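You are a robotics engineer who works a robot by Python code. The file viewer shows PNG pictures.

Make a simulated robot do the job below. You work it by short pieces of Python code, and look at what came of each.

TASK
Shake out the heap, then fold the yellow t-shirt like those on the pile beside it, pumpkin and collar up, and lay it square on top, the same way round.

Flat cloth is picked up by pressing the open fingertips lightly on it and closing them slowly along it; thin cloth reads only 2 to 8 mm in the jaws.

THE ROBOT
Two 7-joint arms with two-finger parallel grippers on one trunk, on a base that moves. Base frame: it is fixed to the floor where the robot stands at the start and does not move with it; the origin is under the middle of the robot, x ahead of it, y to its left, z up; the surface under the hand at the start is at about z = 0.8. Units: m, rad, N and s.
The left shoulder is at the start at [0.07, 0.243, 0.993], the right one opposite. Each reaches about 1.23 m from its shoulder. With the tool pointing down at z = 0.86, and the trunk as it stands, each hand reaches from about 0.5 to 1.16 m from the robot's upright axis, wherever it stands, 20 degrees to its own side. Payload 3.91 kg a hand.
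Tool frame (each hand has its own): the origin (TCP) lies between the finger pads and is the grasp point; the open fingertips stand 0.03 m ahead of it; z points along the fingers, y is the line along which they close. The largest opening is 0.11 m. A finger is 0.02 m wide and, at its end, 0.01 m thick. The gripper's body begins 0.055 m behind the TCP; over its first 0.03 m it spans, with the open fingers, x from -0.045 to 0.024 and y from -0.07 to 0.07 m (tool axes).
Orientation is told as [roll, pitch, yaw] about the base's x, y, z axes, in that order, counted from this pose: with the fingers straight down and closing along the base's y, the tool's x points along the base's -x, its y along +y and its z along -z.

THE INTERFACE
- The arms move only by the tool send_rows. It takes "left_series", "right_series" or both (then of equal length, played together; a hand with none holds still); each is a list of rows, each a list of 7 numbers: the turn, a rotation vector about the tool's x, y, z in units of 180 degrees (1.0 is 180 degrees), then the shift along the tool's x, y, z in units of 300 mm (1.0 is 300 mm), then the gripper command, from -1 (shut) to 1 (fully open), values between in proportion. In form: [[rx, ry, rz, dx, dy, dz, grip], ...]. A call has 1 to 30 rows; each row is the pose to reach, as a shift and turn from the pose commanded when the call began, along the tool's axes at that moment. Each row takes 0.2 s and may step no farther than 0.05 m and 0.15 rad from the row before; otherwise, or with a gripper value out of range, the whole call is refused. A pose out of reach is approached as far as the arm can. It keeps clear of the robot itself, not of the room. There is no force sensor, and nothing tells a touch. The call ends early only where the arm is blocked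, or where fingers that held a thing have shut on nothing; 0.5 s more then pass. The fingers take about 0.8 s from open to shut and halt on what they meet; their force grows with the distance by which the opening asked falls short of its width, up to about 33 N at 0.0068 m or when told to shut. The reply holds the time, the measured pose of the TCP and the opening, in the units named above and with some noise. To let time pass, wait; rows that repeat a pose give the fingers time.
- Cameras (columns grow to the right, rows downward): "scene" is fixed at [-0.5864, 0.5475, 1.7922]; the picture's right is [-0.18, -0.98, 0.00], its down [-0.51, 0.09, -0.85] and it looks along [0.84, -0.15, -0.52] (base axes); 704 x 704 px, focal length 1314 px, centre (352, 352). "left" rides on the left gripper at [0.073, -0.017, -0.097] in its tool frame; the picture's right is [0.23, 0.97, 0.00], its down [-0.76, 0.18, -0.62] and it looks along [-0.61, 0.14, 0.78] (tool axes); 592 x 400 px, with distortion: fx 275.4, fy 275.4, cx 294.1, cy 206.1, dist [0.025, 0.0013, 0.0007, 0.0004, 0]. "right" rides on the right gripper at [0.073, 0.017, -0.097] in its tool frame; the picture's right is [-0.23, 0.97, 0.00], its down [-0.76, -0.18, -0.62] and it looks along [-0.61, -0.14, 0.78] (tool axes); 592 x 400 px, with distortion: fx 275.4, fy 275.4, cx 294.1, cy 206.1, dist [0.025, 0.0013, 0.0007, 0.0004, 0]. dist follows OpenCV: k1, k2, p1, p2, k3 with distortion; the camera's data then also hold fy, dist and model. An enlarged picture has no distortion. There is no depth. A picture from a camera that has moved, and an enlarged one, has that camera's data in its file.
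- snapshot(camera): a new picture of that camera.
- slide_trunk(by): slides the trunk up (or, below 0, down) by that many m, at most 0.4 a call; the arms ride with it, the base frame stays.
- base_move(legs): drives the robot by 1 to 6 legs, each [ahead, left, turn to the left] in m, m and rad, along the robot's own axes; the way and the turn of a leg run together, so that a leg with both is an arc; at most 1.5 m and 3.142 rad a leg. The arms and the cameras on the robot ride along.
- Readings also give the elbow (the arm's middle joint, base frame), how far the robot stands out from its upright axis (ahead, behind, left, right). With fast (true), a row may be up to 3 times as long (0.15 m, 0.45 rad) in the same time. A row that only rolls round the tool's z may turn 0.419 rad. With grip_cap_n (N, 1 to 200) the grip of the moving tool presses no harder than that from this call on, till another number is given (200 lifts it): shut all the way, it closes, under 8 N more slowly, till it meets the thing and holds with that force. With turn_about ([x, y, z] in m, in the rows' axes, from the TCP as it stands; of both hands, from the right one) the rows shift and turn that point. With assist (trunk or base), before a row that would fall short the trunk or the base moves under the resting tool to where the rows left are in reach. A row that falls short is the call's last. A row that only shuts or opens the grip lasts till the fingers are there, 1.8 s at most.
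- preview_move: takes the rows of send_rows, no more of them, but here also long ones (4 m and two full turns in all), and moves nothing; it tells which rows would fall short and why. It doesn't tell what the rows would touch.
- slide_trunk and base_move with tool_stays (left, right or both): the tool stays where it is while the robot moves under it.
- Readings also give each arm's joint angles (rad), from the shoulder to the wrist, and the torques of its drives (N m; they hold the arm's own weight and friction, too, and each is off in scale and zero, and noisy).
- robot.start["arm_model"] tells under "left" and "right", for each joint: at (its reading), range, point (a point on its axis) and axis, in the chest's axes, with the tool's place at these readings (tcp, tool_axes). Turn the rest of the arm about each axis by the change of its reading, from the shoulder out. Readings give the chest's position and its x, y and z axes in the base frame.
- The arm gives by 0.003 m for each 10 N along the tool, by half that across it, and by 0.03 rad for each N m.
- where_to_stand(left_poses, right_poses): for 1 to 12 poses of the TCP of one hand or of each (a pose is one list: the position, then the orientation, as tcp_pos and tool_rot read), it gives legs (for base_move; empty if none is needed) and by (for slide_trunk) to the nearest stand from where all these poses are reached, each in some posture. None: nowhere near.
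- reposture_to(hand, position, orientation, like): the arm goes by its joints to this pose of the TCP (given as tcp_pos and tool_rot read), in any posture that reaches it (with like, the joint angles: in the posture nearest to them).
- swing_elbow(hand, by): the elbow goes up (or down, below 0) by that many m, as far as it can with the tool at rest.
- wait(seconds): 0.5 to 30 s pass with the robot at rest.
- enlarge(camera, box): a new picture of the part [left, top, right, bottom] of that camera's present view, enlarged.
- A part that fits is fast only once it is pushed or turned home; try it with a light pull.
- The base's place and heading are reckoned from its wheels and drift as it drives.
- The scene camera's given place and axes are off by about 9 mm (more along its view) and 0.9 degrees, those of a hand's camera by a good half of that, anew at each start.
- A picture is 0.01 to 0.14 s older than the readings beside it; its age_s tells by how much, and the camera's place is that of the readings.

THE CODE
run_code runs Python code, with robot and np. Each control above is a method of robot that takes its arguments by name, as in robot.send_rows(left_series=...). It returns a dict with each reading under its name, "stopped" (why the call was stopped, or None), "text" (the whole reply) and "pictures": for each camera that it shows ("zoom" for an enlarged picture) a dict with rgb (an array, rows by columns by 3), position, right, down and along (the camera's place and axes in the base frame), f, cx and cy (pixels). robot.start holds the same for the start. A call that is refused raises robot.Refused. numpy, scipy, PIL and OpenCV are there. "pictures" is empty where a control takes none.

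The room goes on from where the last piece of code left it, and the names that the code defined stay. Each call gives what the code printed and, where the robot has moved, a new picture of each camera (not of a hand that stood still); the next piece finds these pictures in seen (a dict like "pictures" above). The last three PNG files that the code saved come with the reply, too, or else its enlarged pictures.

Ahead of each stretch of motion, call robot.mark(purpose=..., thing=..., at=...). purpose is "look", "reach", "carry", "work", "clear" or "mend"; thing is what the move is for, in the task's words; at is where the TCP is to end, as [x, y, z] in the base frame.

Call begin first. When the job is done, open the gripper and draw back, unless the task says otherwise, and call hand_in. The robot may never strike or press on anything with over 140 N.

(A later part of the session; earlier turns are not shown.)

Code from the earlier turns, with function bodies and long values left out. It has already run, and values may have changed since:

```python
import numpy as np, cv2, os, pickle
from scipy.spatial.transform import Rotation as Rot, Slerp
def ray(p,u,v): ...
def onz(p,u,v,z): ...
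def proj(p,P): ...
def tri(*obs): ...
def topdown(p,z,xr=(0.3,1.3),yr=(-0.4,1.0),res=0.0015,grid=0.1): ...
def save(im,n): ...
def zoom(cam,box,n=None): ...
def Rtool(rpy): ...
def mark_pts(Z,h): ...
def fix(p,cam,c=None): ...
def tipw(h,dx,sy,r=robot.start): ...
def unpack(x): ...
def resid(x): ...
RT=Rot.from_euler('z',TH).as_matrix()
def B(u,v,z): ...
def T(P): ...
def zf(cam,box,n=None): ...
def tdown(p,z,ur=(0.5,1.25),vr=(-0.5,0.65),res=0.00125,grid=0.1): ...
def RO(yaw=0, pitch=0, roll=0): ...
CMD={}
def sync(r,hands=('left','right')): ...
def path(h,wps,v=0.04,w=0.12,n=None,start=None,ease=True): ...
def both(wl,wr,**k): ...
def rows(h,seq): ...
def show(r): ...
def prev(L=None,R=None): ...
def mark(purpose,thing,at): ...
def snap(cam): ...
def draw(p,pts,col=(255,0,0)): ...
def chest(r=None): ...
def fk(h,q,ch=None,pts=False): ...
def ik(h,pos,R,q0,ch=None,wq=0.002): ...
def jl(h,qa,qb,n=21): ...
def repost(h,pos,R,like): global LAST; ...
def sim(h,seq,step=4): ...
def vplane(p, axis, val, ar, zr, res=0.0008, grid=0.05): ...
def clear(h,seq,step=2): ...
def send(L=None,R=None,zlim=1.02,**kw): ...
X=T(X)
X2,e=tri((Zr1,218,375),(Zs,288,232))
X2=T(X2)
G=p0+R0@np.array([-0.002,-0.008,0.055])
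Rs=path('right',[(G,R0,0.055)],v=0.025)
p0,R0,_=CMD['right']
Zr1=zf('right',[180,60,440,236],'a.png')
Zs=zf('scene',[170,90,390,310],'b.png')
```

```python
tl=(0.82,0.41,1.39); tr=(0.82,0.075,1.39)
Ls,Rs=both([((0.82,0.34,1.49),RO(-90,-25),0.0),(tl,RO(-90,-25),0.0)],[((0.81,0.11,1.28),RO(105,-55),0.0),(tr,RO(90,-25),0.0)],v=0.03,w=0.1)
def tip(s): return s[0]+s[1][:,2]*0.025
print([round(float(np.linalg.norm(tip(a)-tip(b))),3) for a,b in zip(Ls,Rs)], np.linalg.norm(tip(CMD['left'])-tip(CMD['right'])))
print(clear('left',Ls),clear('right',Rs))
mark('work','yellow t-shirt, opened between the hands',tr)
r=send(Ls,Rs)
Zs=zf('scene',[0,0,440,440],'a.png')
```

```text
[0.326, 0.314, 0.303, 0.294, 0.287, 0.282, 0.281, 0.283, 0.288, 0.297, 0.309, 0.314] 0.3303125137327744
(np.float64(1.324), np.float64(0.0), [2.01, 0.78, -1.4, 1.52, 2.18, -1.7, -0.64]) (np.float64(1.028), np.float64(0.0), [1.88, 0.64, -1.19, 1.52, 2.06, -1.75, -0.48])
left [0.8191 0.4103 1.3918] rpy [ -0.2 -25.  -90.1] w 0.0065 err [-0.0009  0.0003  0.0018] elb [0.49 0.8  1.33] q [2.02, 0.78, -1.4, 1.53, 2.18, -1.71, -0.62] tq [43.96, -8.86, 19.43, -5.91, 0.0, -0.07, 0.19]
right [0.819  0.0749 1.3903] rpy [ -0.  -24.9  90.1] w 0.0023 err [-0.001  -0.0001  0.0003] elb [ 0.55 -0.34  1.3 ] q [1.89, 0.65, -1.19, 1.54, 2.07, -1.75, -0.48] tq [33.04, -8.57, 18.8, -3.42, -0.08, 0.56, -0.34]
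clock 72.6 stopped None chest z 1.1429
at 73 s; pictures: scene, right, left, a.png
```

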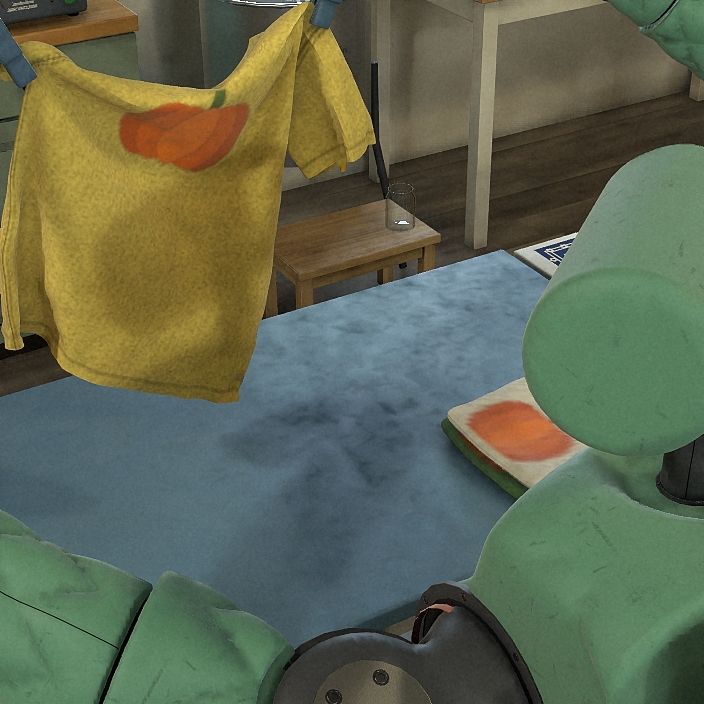

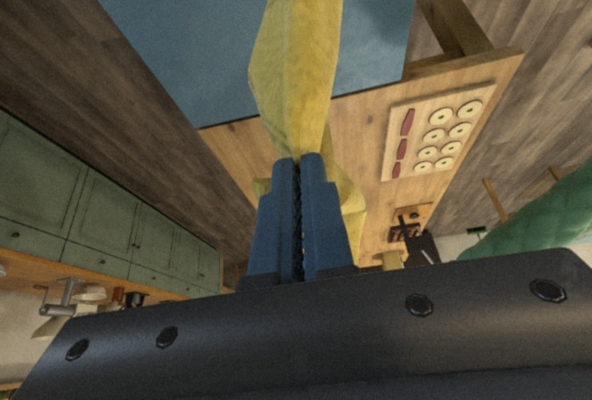

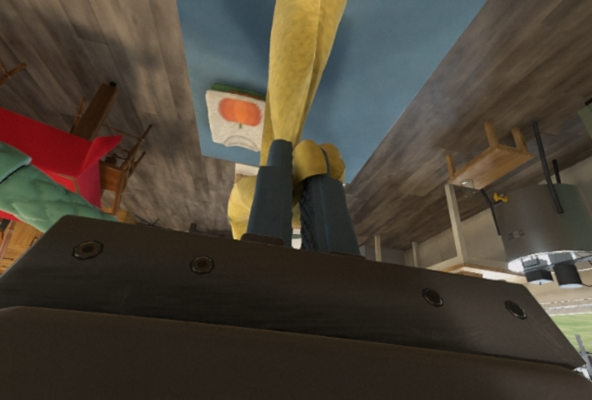

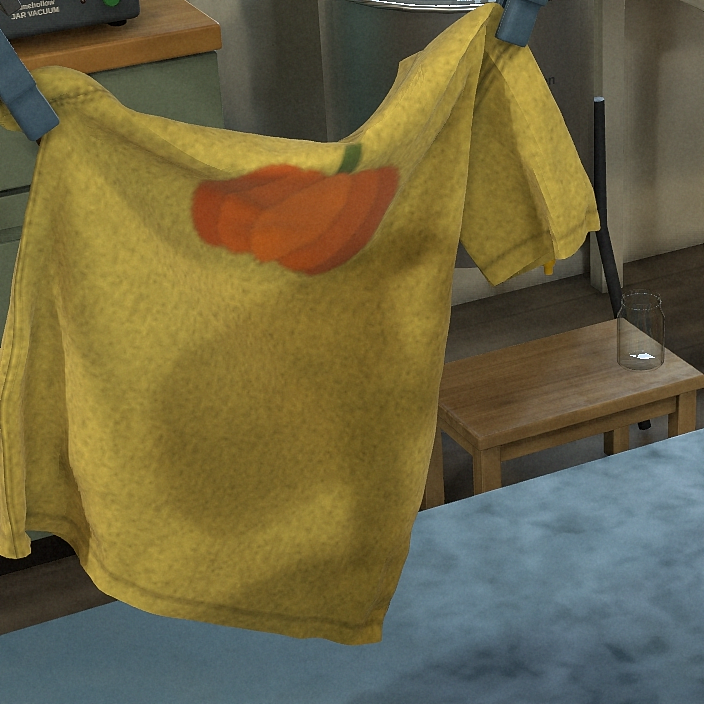

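```python
tl=(0.82,0.30,1.27); tr=(0.82,0.13,1.53)
Ls,Rs=both([(tl,RO(-90,-35),0.0)],[(tr,RO(90,-35),0.0)],v=0.035,w=0.1)
print([round(float(np.linalg.norm(tip(a)-tip(b))),3) for a,b in zip(Ls,Rs)])
mark('work','yellow t-shirt, hung from its right shoulder',tr)
r=send(Ls,Rs,quiet=True)
back=(0.83,0.46,1.27)
Ls=[(np.array(tl),RO(-90,-35),0.06)]+path('left',[(back,RO(-95,-65),0.06)],start=(np.array(tl),RO(-90,-35),0.06),v=0.03,w=0.1)
mark('reach','left shoulder of the yellow t-shirt',back)
if r: r=send(L=Ls)
```

```text
[0.302, 0.275, 0.262, 0.267, 0.286, 0.296]
left [0.8297 0.4612 1.2711] rpy [  0.2 -65.  -95. ] w 0.0603 err [-0.0003  0.0012  0.0011] elb [0.44 0.88 1.17] q [1.61, 1.01, -1.21, 1.66, 2.54, -1.27, -0.96] tq [41.26, -0.32, 21.08, -3.0, 0.46, 0.09, 0.18]
right [0.8186 0.1306 1.5299] rpy [ -0.  -34.6  90.2] w 0.0023 err [-0.0014  0.0006 -0.0001] elb [ 0.57 -0.27  1.36] q [2.0, 0.5, -1.11, 1.31, 2.15, -1.74, -0.44] tq [32.98, -7.4, 15.81, -2.57, 0.01, 0.77, -0.3]
clock 79.4 stopped None chest z 1.1428
at 80 s; pictures: scene, right, left
```

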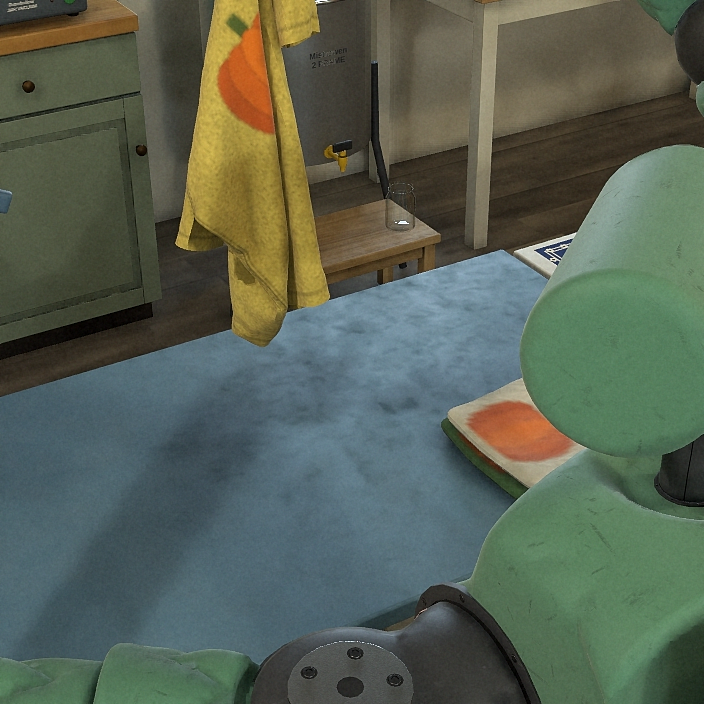

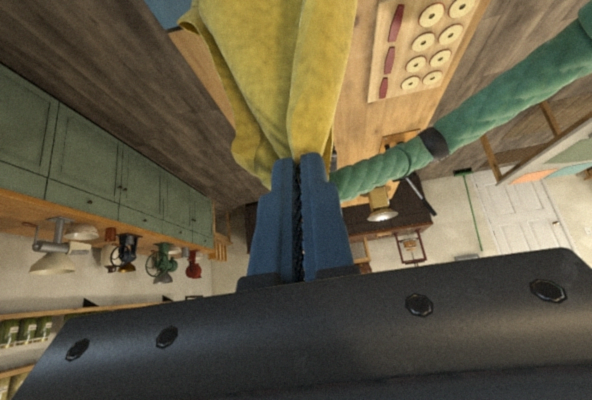

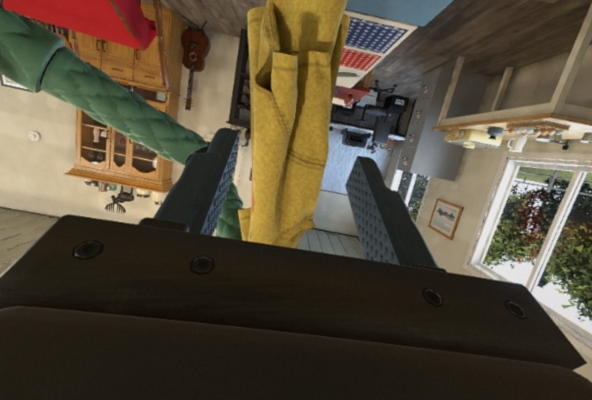

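```python
Zs=zf('scene',[130,50,360,280],'b.png'); Zl1=zf('left',[200,0,400,135]); Zl2=zf('left',[200,120,400,255])
save(np.vstack([Zl1['rgb'],Zl2['rgb']]),'a.png')
Zs2=zf('scene',[100,0,460,360]); Zl=zf('left',[90,0,500,277])
save(np.hstack([vplane(Zl,1,0.18,(0.7,1.0),(1.0,1.5),0.0007),vplane(Zs2,0,0.82,(0.0,0.3),(1.0,1.5),0.0007)]),'c.png')
```

```text
at 80 s; pictures: b.png, a.png, c.png
```

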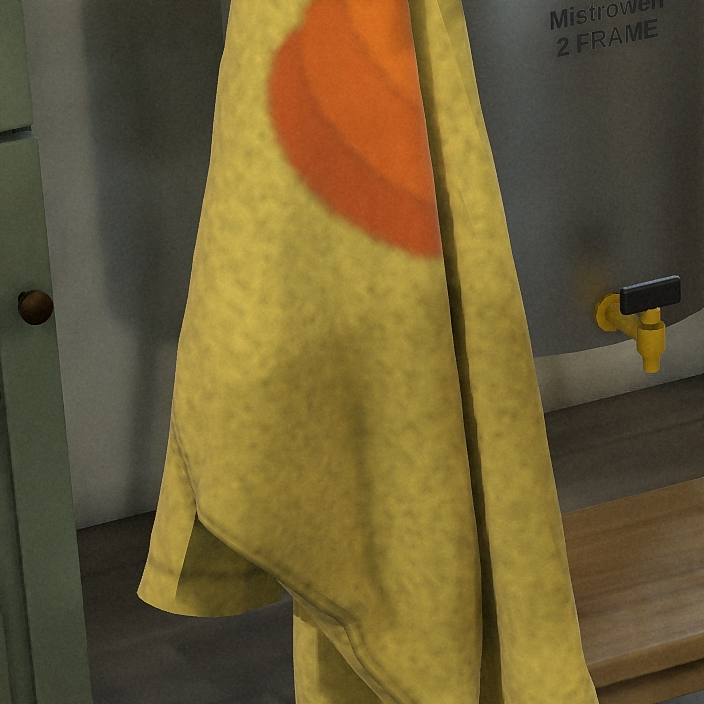

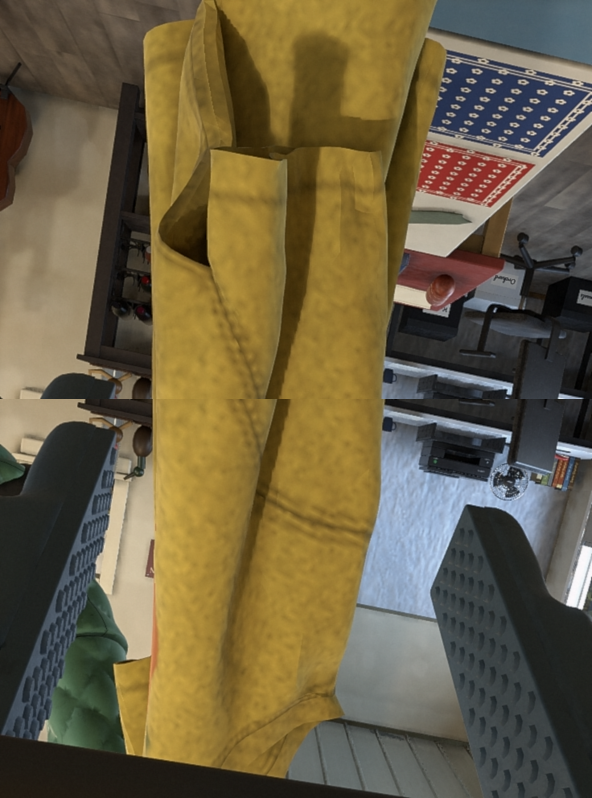

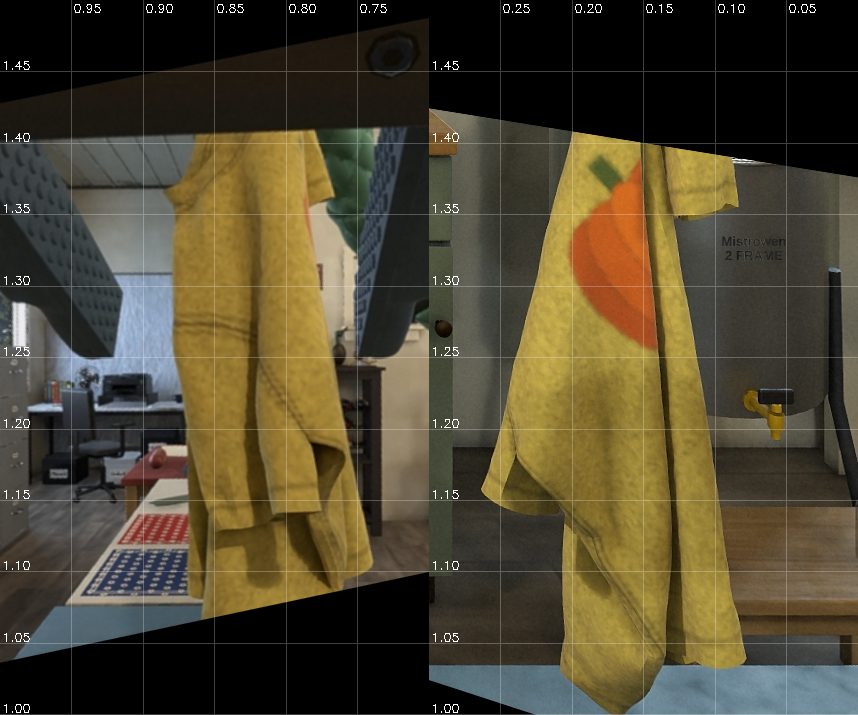

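```python
t0=tip(CMD['right']); print(t0)
for yaw,pit in ((150,-25),(160,-20),(160,-30),(170,-20)):
    Rn=RO(yaw,pit); Rs=path('right',[(t0-Rn[:,2]*0.025,Rn,0.0)],w=0.09); print(yaw,pit,clear('right',Rs))
Rn=RO(160,-20); Rs=path('right',[(t0-Rn[:,2]*0.025,Rn,0.0)],w=0.09); prev(R=Rs)
X,e=tri((Zl1,208,265),(Zs,198,513)); print(T(X).round(3),e)
X,e=tri((Zl1,285,159),(Zs,137,593)); print(T(X).round(3),e)
```

```text
[0.82       0.14433941 1.5095212 ]
150 -25 (np.float64(1.355), np.float64(0.0099), [2.45, 0.26, -2.13, 0.99, 2.83, -1.98, -1.86])
160 -20 (np.float64(1.356), np.float64(0.0096), [2.52, 0.2, -2.26, 0.99, 2.83, -1.98, -2.13])
160 -30 (np.float64(1.352), np.float64(0.0391), [2.43, 0.28, -2.08, 1.03, 2.83, -1.98, -1.98])
170 -20 (np.float64(1.355), np.float64(0.019), [2.54, 0.17, -2.32, 1.0, 2.83, -1.98, -2.33])
every row is in reach
[0.79  0.251 1.2  ] [0.0017, 0.0017]
[0.812 0.267 1.163] [0.0009, 0.0009]
at 80 s; pictures: scene
```

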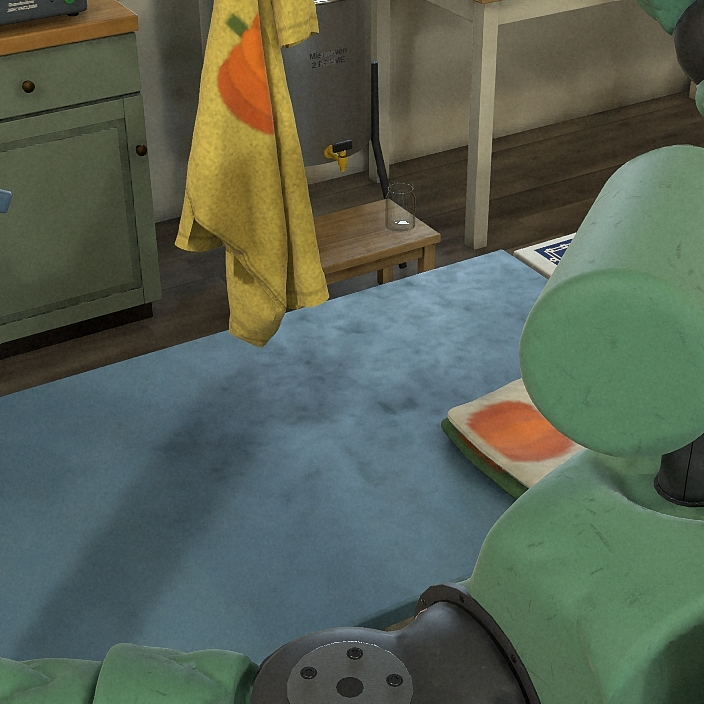

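```python
t1=np.array([0.79,0.145,1.48])
Rn=Rot.from_euler('x',15,degrees=True).as_matrix()@RO(162,-5); Rs=path('right',[(t1-Rn[:,2]*0.025,Rn,0.0)],w=0.09); print(Rn[:,2],clear('right',Rs),len(Rs))
mark('work','yellow t-shirt, left shoulder turned toward the left hand',Rs[-1][0])
r=send(R=Rs)
Zs=zf('scene',[130,50,360,280],'b.png'); Zl1=zf('left',[190,0,390,135]); Zl2=zf('left',[190,120,390,255])
save(np.vstack([Zl1['rgb'],Zl2['rgb']]),'a.png')
```

```text
[-0.08289004  0.28384906 -0.95527952] (np.float64(1.349), np.float64(0.0), [2.05, 0.44, -1.21, 1.3, 2.13, -1.98, -1.68]) 16
left [0.8301 0.4616 1.2711] rpy [  0.1 -65.  -94.9] w 0.0603 err [0.0001 0.0016 0.0011] elb [0.45 0.88 1.16] q [1.59, 1.01, -1.18, 1.66, 2.53, -1.27, -0.95] tq [41.73, 0.09, 21.01, -2.28, 0.44, 0.22, 0.23]
right [0.7916 0.1388 1.5039] rpy [-14.1  -9.6 163.9] w 0.0023 err [-0.0005  0.0009  0.    ] elb [ 0.55 -0.26  1.42] q [2.13, 0.48, -1.34, 1.32, 2.22, -1.92, -1.71] tq [32.37, -6.13, 15.74, -5.74, 0.08, 0.58, -0.36]
clock 84.0 stopped None chest z 1.1434
at 85 s; pictures: scene, right, b.png, a.png
```

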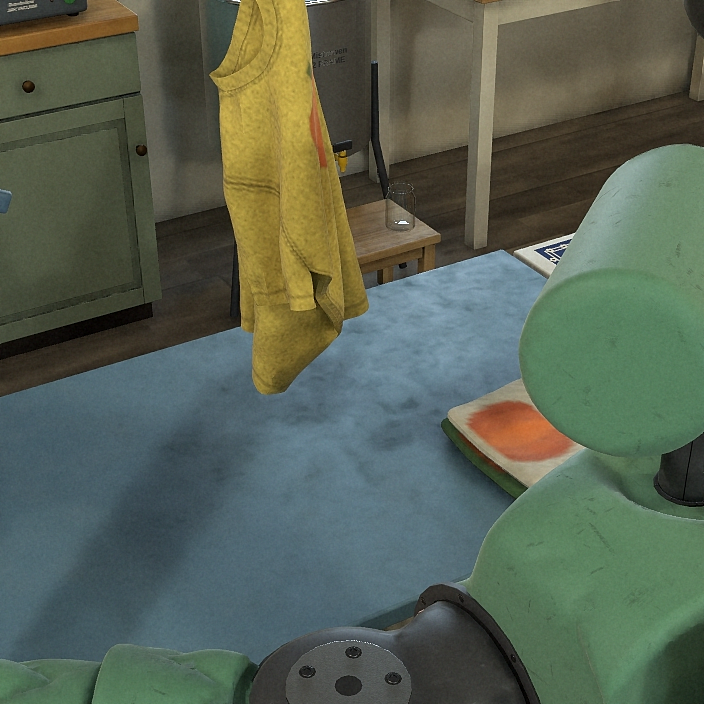

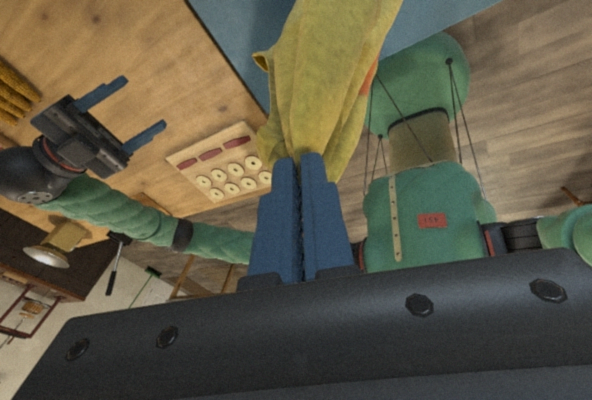

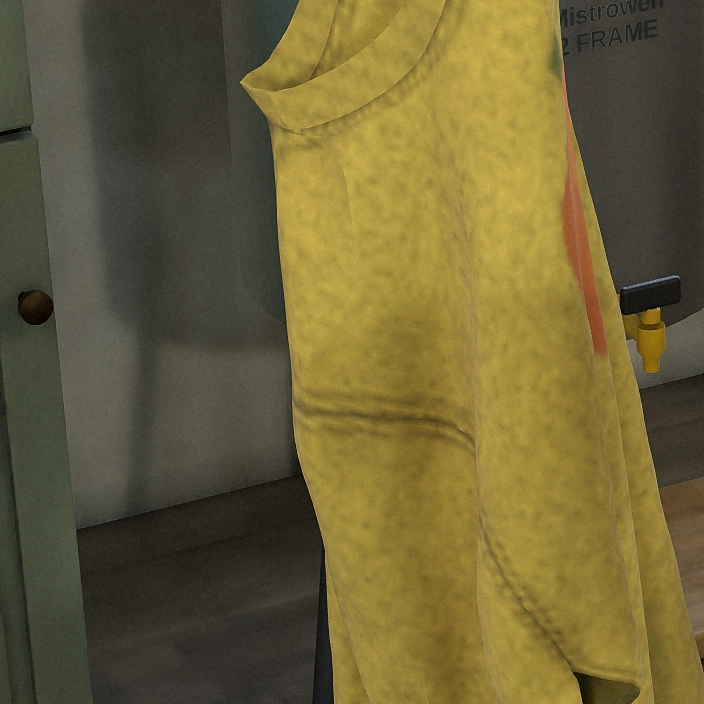

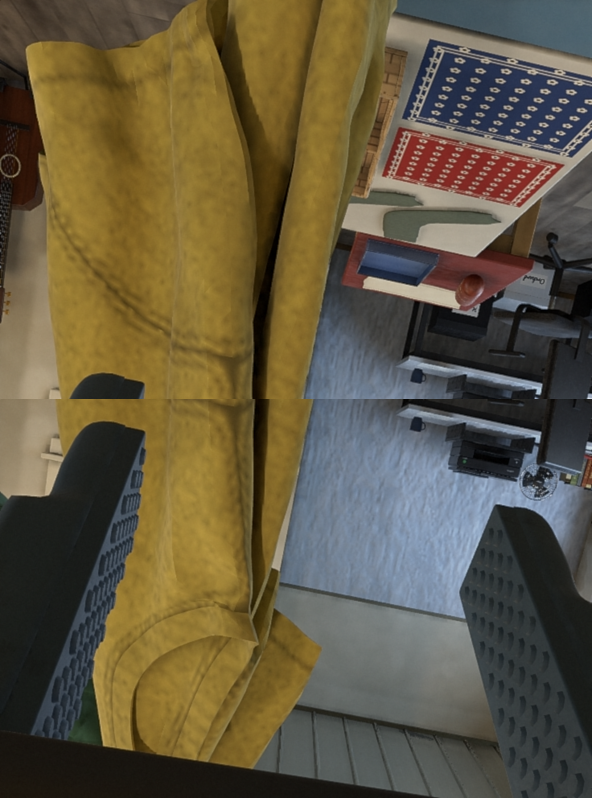

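```python
for nm,a,b in [('seam top',(Zl1,252,356),(Zs,294,402)),('seam in',(Zl1,172,337),(Zs,430,420)),('collar tip',(Zl2,257,243),(Zs,241,81)),('collar base',(Zl2,250,213),(Zs,271,123)),('seam low',(Zl1,51,213),(Zs,571,671))]:
    X,e=tri(a,b); print(nm,T(X).round(3),e)
print(tip(CMD['right']))
```

```text
seam top [0.798 0.21  1.228] [0.0024, 0.0024]
seam in [0.759 0.178 1.227] [0.0006, 0.0006]
collar tip [0.821 0.211 1.333] [0.0008, 0.0008]
collar base [0.815 0.204 1.32 ] [0.0017, 0.0017]
seam low [0.687 0.165 1.173] [0.0115, 0.0115]
[0.79  0.145 1.48 ]
at 85 s; pictures: none, as the robot has not moved
```

```python
Rg=RO(-125,-68); G=np.array([0.802,0.209,1.24]); pre=G-Rg[:,2]*0.07
Ls=path('left',[(pre,Rg,0.05)],v=0.03,w=0.1); print(clear('left',Ls), clear('left',path('left',[(pre,Rg,0.05),(G,Rg,0.05)])))
mark('reach','left shoulder of the yellow t-shirt',G)
r=send(L=Ls,zlim=1.07)
Zl1=zf('left',[160,20,440,209],'a.png'); Zs=zf('scene',[130,50,360,280],'b.png')
```

```text
(np.float64(1.155), np.float64(0.0), [1.57, 0.61, -1.18, 1.44, 2.65, -1.53, -1.14]) (np.float64(1.142), np.float64(0.0), [1.54, 0.59, -1.2, 1.56, 2.62, -1.4, -1.11])
left [0.8386 0.2627 1.2675] rpy [ 1.000e-01 -6.790e+01 -1.253e+02] w 0.0494 err [-0.0006  0.0005  0.0013] elb [0.6  0.72 1.14] q [1.51, 0.59, -1.08, 1.47, 2.58, -1.55, -1.08] tq [52.13, 1.53, 19.61, -0.27, 0.45, 0.04, 0.16]
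right [0.791  0.1383 1.5044] rpy [-14.2  -9.6 163.9] w 0.0023 err [-0.0011  0.0004  0.0005] elb [ 0.55 -0.26  1.42] q [2.14, 0.48, -1.36, 1.32, 2.23, -1.91, -1.71] tq [31.15, -6.56, 16.06, -6.57, 0.13, 0.59, -0.4]
clock 87.1 stopped None chest z 1.1441
at 87 s; pictures: scene, left, a.png, b.png
```

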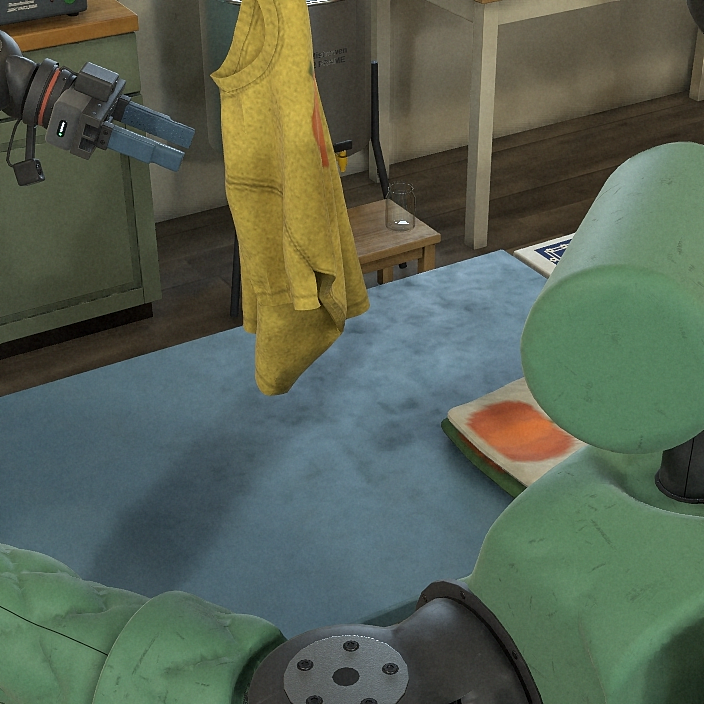

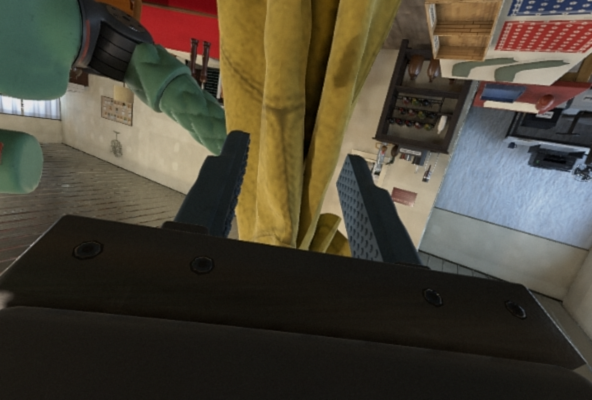

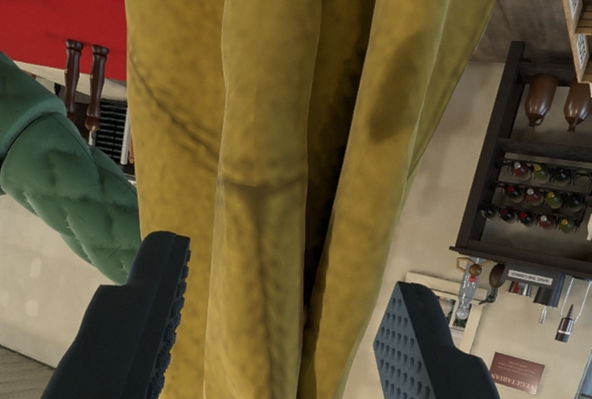

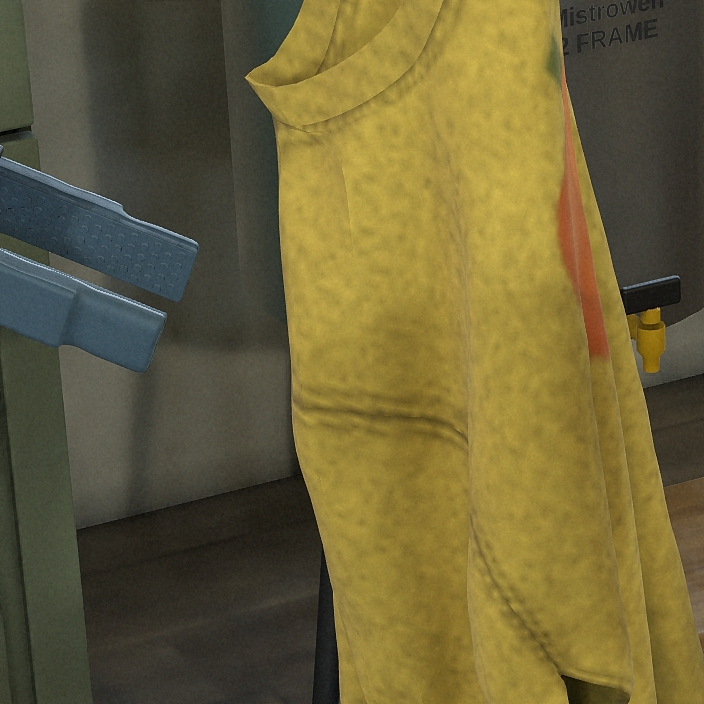

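```python
X,e=tri((Zl1,256,188),(Zs,295,401)); X=T(X); p0,R0,_=CMD['left']; print(X.round(4),e,'tool',(R0.T@(X-p0)).round(4))
# where the finger tips would land, drawn in the present picture
im=Zl1['rgb'].copy()
for d in (0.0,):
    for sy in (1,-1):
        for w in (0.02,0.03):
            P=X+R0@np.array([-0.008,sy*w,0.027]); uv=proj(Zl1,RT@P); cv2.circle(im,(int(uv[0]),int(uv[1])),3,(255,0,0),-1)
save(im,'a.png')
Zr=zf('right',[200,0,400,135],'b.png')
```

```text
[0.79   0.2125 1.2306] [0.0011, 0.0011] tool [ 0.0072 -0.0118  0.0772]
at 87 s; pictures: a.png, b.png
```

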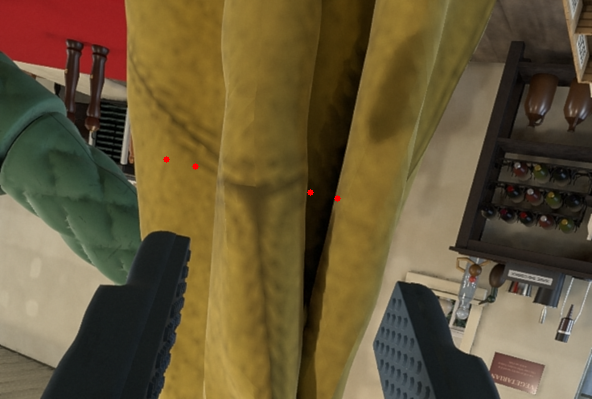

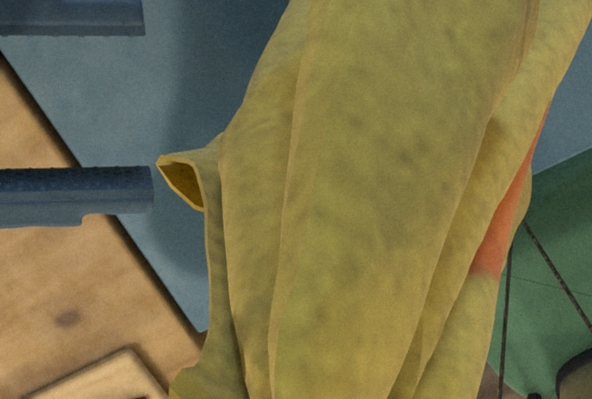

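```python
p0,R0,_=CMD['left']; G=p0+R0@np.array([-0.002,-0.012,0.074]); mid=p0+R0@np.array([-0.001,-0.012,0.035])
mark('reach','left shoulder of the yellow t-shirt',G)
r=send(L=path('left',[(mid,R0,0.042),(G,R0,0.042)],v=0.025),quiet=True)
Zl1=zf('left',[160,60,440,249],'a.png')
r=send(L=[(G,R0,0.0)])
Zl2=zf('left',[160,60,440,249]); save(np.hstack([Zl1['rgb'],Zl2['rgb']]),'a.png'); Zs=zf('scene',[130,50,360,280],'b.png')
```

```text
left [0.7892 0.2133 1.2413] rpy [-1.000e-01 -6.810e+01 -1.249e+02] w 0.0026 err [-0.0004  0.001   0.0009] elb [0.6  0.72 1.11] q [1.46, 0.58, -1.07, 1.62, 2.54, -1.42, -1.02] tq [51.14, 1.67, 20.51, -0.33, 0.51, 0.14, 0.19]
right [0.7911 0.1383 1.504 ] rpy [-14.2  -9.6 163.9] w 0.0023 err [-0.001   0.0004  0.0001] elb [ 0.55 -0.26  1.42] q [2.14, 0.47, -1.36, 1.32, 2.23, -1.91, -1.71] tq [31.93, -7.25, 16.18, -6.23, 0.27, 0.4, -0.36]
clock 90.0 stopped None chest z 1.1429
at 91 s; pictures: scene, left, a.png, b.png
```

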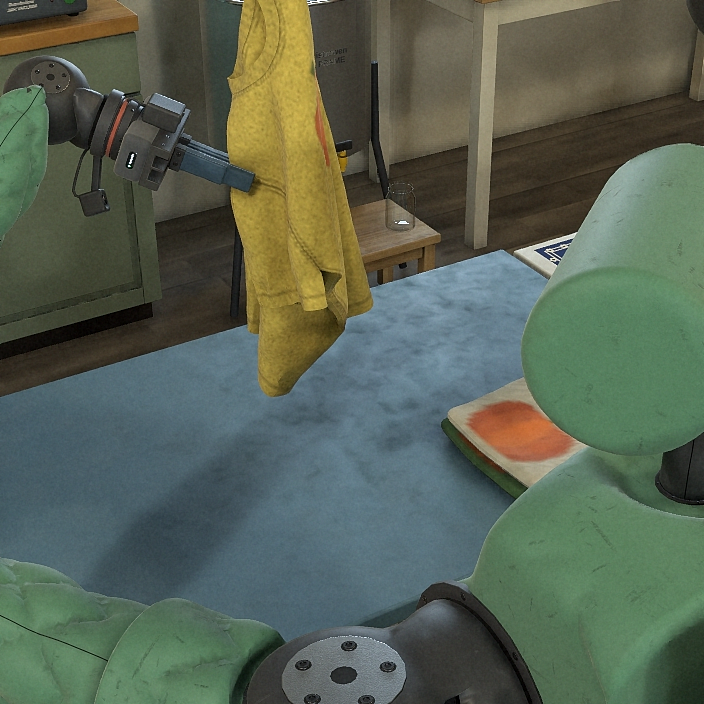

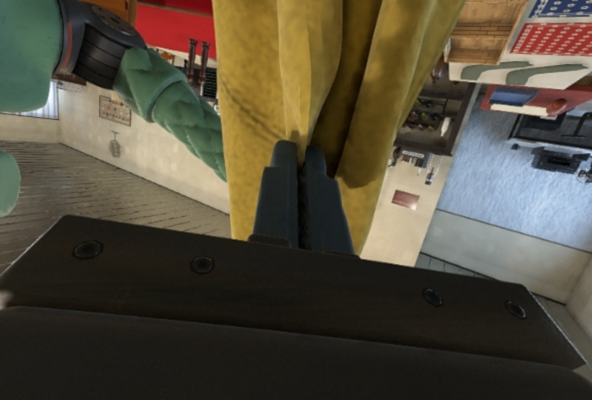

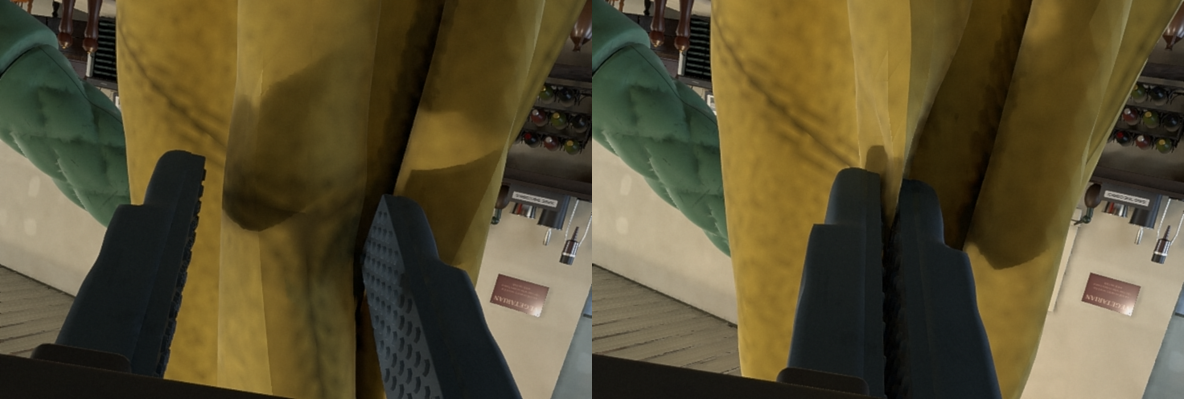

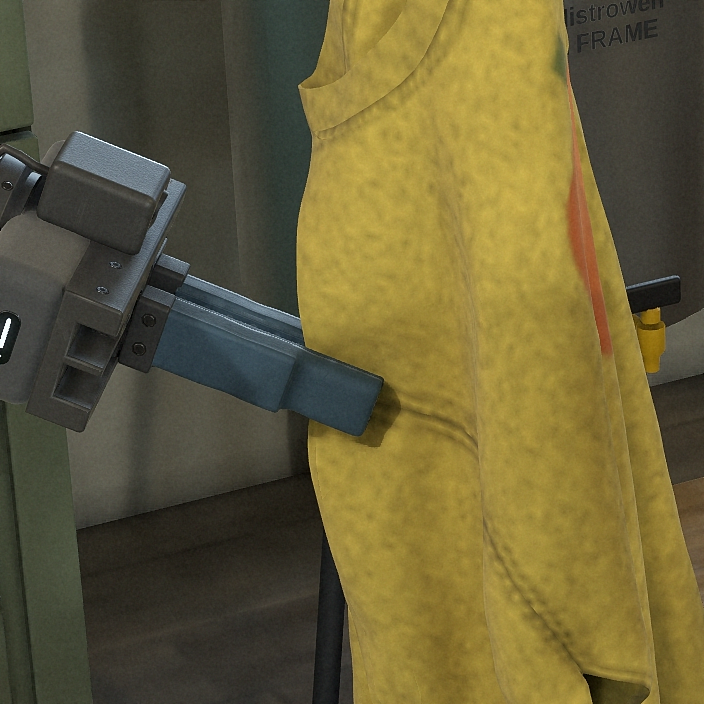

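```python
def RY(a): return Rot.from_euler('y',a,degrees=True).as_matrix()
def RX(a): return Rot.from_euler('x',a,degrees=True).as_matrix()
def RZ(a): return Rot.from_euler('z',a,degrees=True).as_matrix()
def at(t,R,g=0.0,d=0.025): return (np.array(t,float)-R[:,2]*d,R,g)
VC=0.24
RL=RY(-10)@RO(-90,0); RR=RY(-10)@RO(90,0)
Ls,Rs=both([at((0.84,0.31,1.27),RO(-108,-35)),at((0.90,VC+0.13,1.34),RL)],[at((0.845,0.11,1.42),RO(125,-5)),at((0.90,VC-0.13,1.34),RR)],v=0.035,w=0.1)
print([round(float(np.linalg.norm(tip(a)-tip(b))),3) for a,b in zip(Ls,Rs)])
print(clear('left',Ls),clear('right',Rs)); prev(Ls,Rs)
mark('work','yellow t-shirt, held by both shoulders to shake it out',Rs[-1][0])
r=send(Ls,Rs)
Zs=zf('scene',[0,0,440,440],'a.png')
```

```text
[0.252, 0.249, 0.248, 0.249, 0.251, 0.253, 0.253, 0.252, 0.252, 0.252, 0.253, 0.255, 0.257, 0.259, 0.26]
(np.float64(1.114), np.float64(0.0), [2.01, 0.59, -1.45, 1.42, 1.76, -1.86, -0.7]) (np.float64(1.414), np.float64(0.0), [2.17, 0.47, -1.71, 1.38, 1.93, -1.7, -0.66])
every row is in reach
left [0.8951 0.3711 1.3658] rpy [ 10.    0.2 -90.2] w 0.0026 err [-0.0005  0.0011  0.0012] elb [0.54 0.72 1.37] q [2.07, 0.59, -1.52, 1.44, 1.8, -1.83, -0.7] tq [47.47, -6.15, 18.93, -7.55, -0.32, -0.23, 0.27]
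right [0.8944 0.1112 1.3655] rpy [-10.    0.1  90.4] w 0.0023 err [-0.0013  0.0012  0.0009] elb [ 0.53 -0.26  1.44] q [2.23, 0.48, -1.78, 1.4, 1.98, -1.66, -0.68] tq [33.64, -6.0, 17.74, -10.43, -0.01, 0.17, -0.38]
clock 95.1 stopped None chest z 1.1424
at 95 s; pictures: scene, right, left, a.png
```

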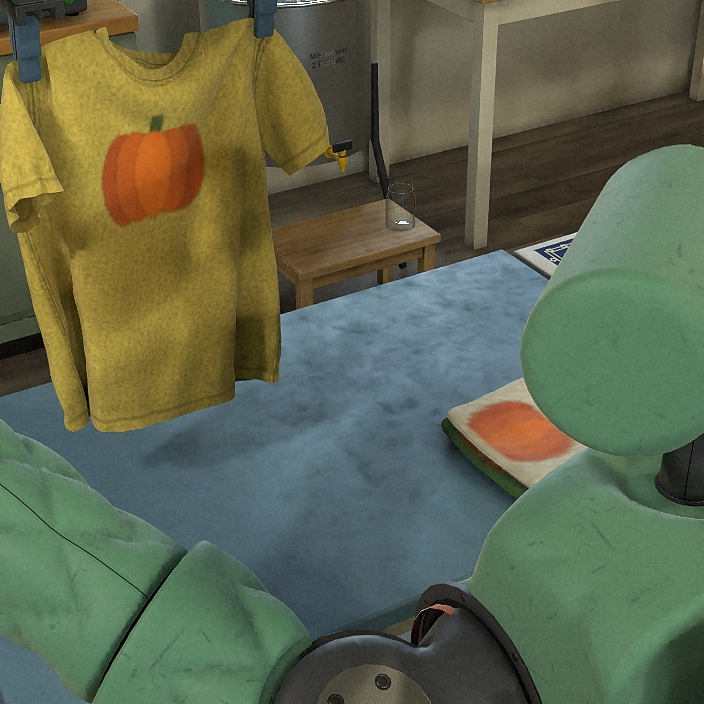

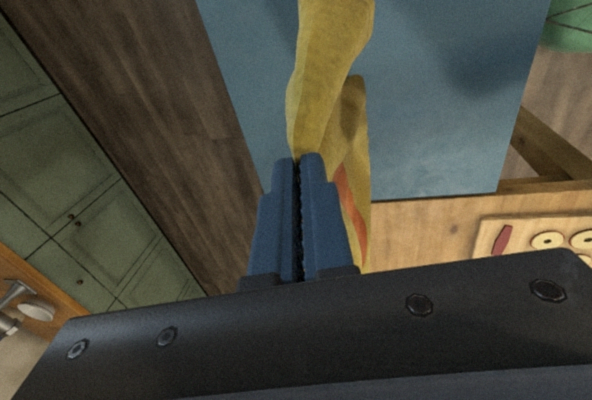

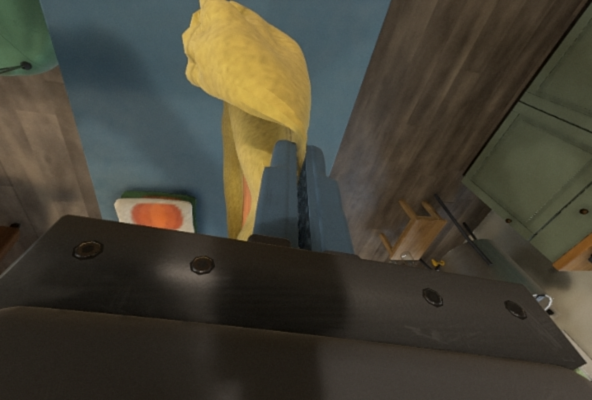

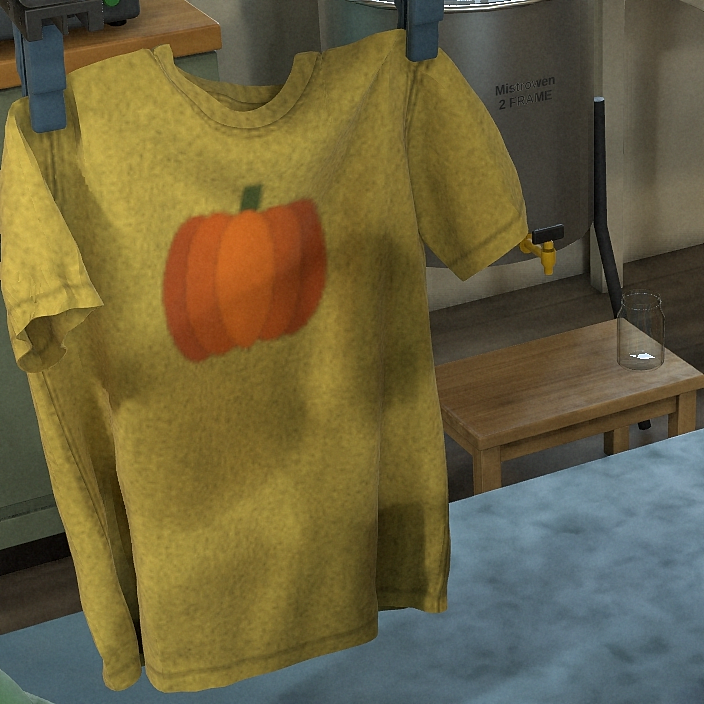

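```python
HW=0.134
RL=RY(-10)@RO(-100,0); RR=RY(-10)@RO(95,0)
def pair(u,z,RL=None,RR=None,hw=None,vc=None,g=0.0):
    hw=hw or HW; vc=vc or VC
    return at((u,vc+hw,z),RL,g),at((u,vc-hw,z),RR,g)
pts=[(0.90,1.36),(0.87,1.43),(0.93,1.34),(0.87,1.43),(0.93,1.34),(0.87,1.43),(0.93,1.34),(0.91,1.345),(0.91,1.345)]
S=[pair(u,z,RL,RR) for u,z in pts]; Ls=[s[0] for s in S]; Rs=[s[1] for s in S]
print(clear('left',Ls,1),clear('right',Rs,1))
mark('work','yellow t-shirt, shaken out',Rs[-1][0])
r=send(Ls,Rs,fast=True)
Zs=zf('scene',[0,0,460,460],'a.png')
save(vplane(Zs,0,0.91,(0.0,0.5),(0.8,1.42)),'b.png')
```

```text
(np.float64(1.361), np.float64(0.0), [2.05, 0.58, -1.52, 1.38, 1.79, -1.83, -0.91]) (np.float64(1.43), np.float64(0.0), [2.21, 0.46, -1.78, 1.35, 1.97, -1.67, -0.79])
left [0.903  0.3743 1.3727] rpy [ 10.    1.9 -99.7] w 0.0026 err [-0.0027  0.0003  0.0031] elb [0.54 0.71 1.37] q [2.06, 0.58, -1.51, 1.4, 1.79, -1.84, -0.89] tq [48.0, -6.1, 18.47, -6.89, -0.44, -0.33, 0.16]
right [0.9024 0.1069 1.3727] rpy [-10.    1.   95.1] w 0.0023 err [-0.0033  0.0009  0.0031] elb [ 0.53 -0.25  1.44] q [2.23, 0.47, -1.78, 1.37, 1.98, -1.67, -0.78] tq [31.75, -8.02, 17.42, -8.71, -0.16, 0.26, -0.17]
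clock 98.8 stopped None chest z 1.1425
at 99 s; pictures: scene, right, left, a.png, b.png
```

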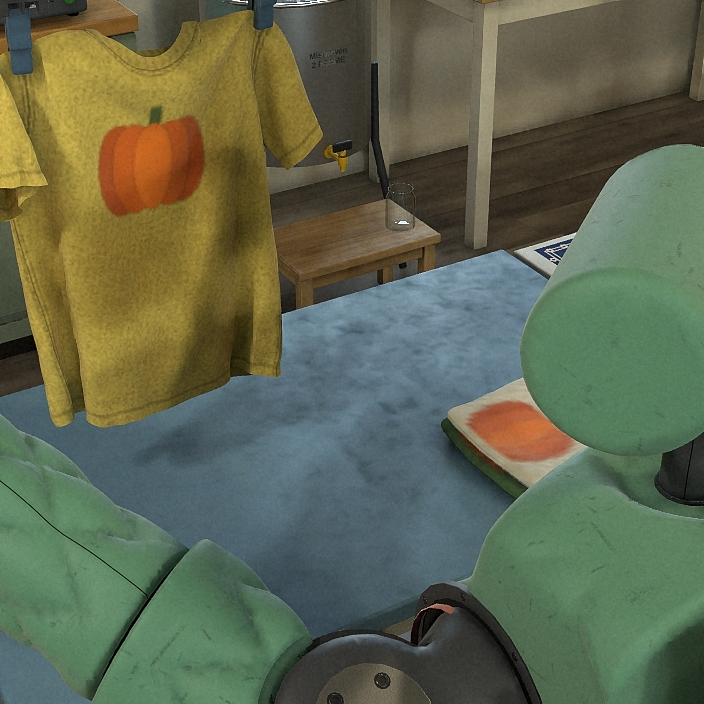

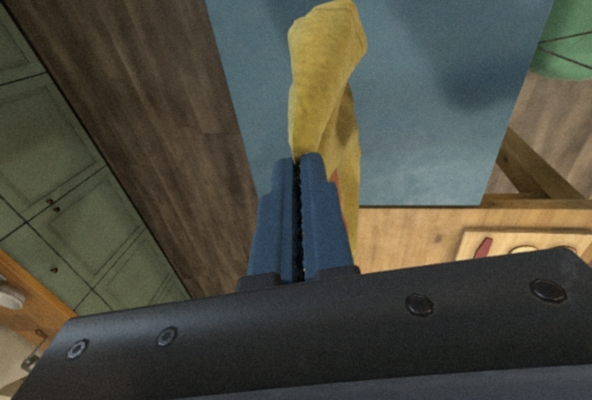

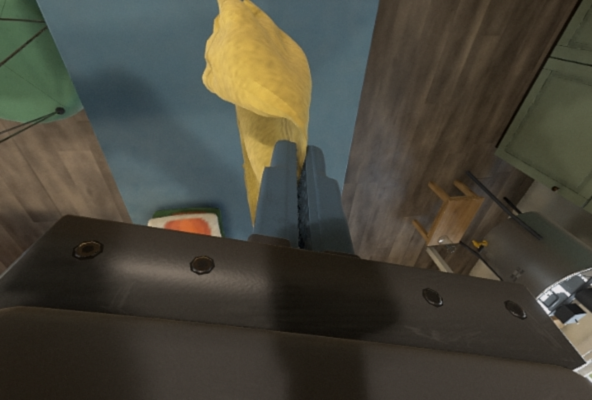

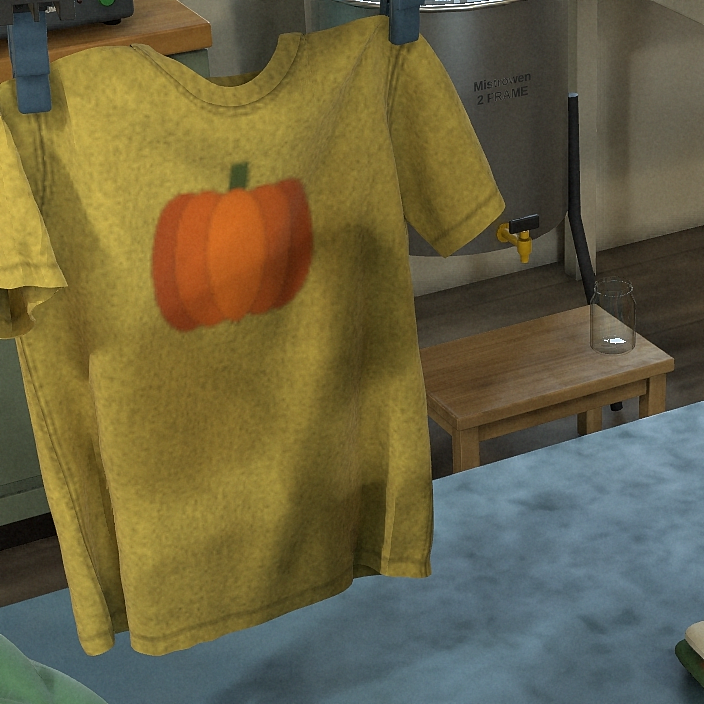

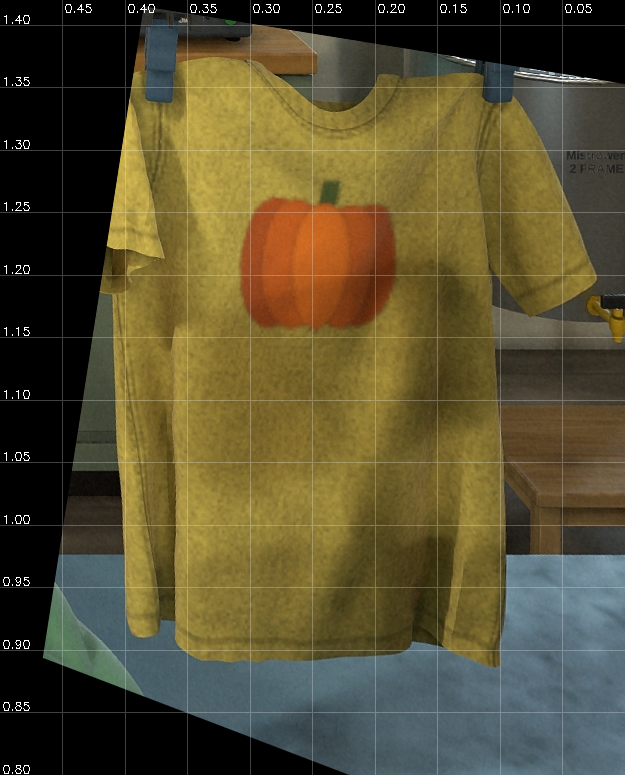

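```python
def RLR(t,yl=-112,yr=100): return RY(-t)@RO(yl,0),RY(-t)@RO(yr,0)
W=[(1.03,1.31,15),(1.075,1.262,20),(1.0,1.195,20),(0.87,1.07,22),(0.79,1.0,25)]
S=[pair(u,z,*RLR(t)) for u,z,t in W]
Ls,Rs=both([s[0] for s in S],[s[1] for s in S],v=0.028)
print(len(Ls),clear('left',Ls),clear('right',Rs)); prev(Ls,Rs)
mark('carry','yellow t-shirt, laid face down on the table',Rs[-1][0])
r=send(Ls,Rs)
```

```text
22 (np.float64(1.209), np.float64(0.0), [1.76, 0.88, -1.68, 2.13, 1.27, -1.4, -0.67]) (np.float64(1.325), np.float64(0.0), [2.03, 0.66, -2.0, 2.09, 1.37, -1.21, -0.28])
every row is in reach
left [0.7798 0.3746 1.0239] rpy [  23.2    9.3 -110.1] w 0.0026 err [0.0003 0.0006 0.0012] elb [0.5  0.83 1.21] q [1.77, 0.87, -1.68, 2.14, 1.28, -1.41, -0.66] tq [39.43, -3.2, 20.23, -3.98, -0.78, -0.26, 0.25]
right [0.7788 0.1067 1.0231] rpy [-24.4   4.3  99.3] w 0.0023 err [-0.0006  0.0007  0.0004] elb [ 0.53 -0.35  1.34] q [2.05, 0.67, -2.01, 2.11, 1.38, -1.2, -0.28] tq [29.74, -7.66, 18.32, -6.25, -0.4, 0.01, -0.27]
clock 108.2 stopped None chest z 1.1423
at 108 s; pictures: scene, right, left
```

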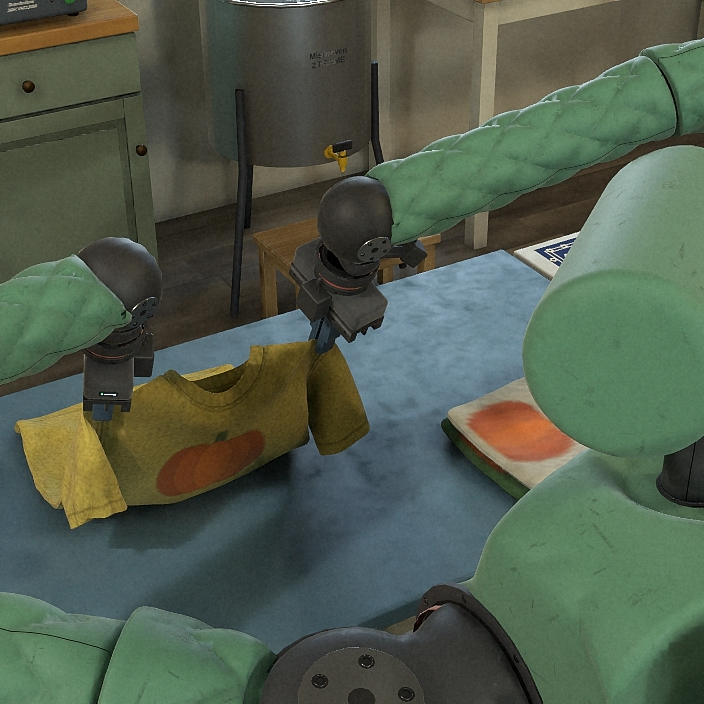

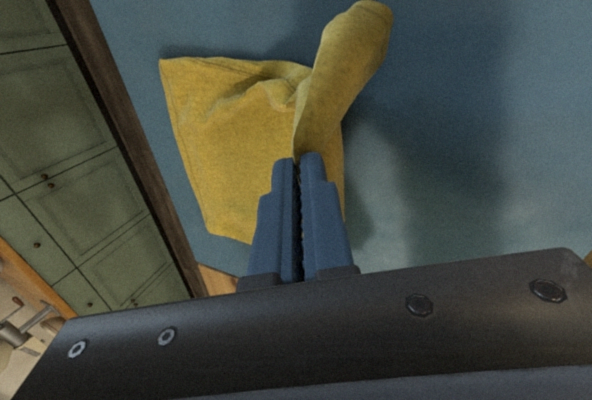

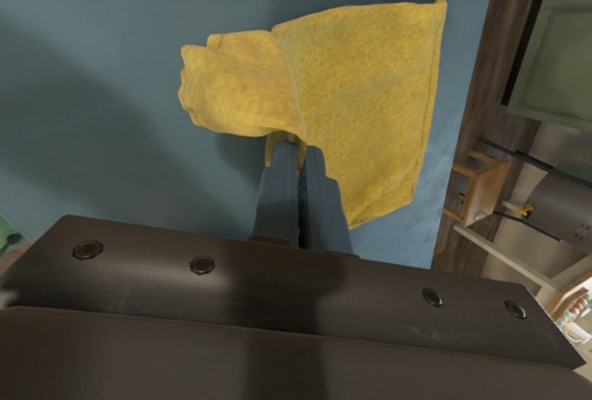

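```python
Zs=zf('scene',[0,380,180,560],'a.png'); Zl=zf('left',[150,0,370,149],'b.png'); Zr=zf('right',[230,0,450,149]); Zs2=zf('scene',[250,310,410,470],'c.png')
save(np.vstack([Zl['rgb'],Zr['rgb']]),'b.png')
Pl=snap('left'); Pr=snap('right'); Ps=snap('scene')
print('hem L',T(onz(Pl,446,0,0.805)).round(3),'hem R',T(onz(Pr,160,59,0.805)).round(3), T(onz(Ps,14,424,0.81)).round(3))
```

```text
hem L [1.092 0.399 0.805] hem R [1.079 0.1   0.805] [1.095 0.402 0.81 ]
at 109 s; pictures: a.png, c.png, b.png
```

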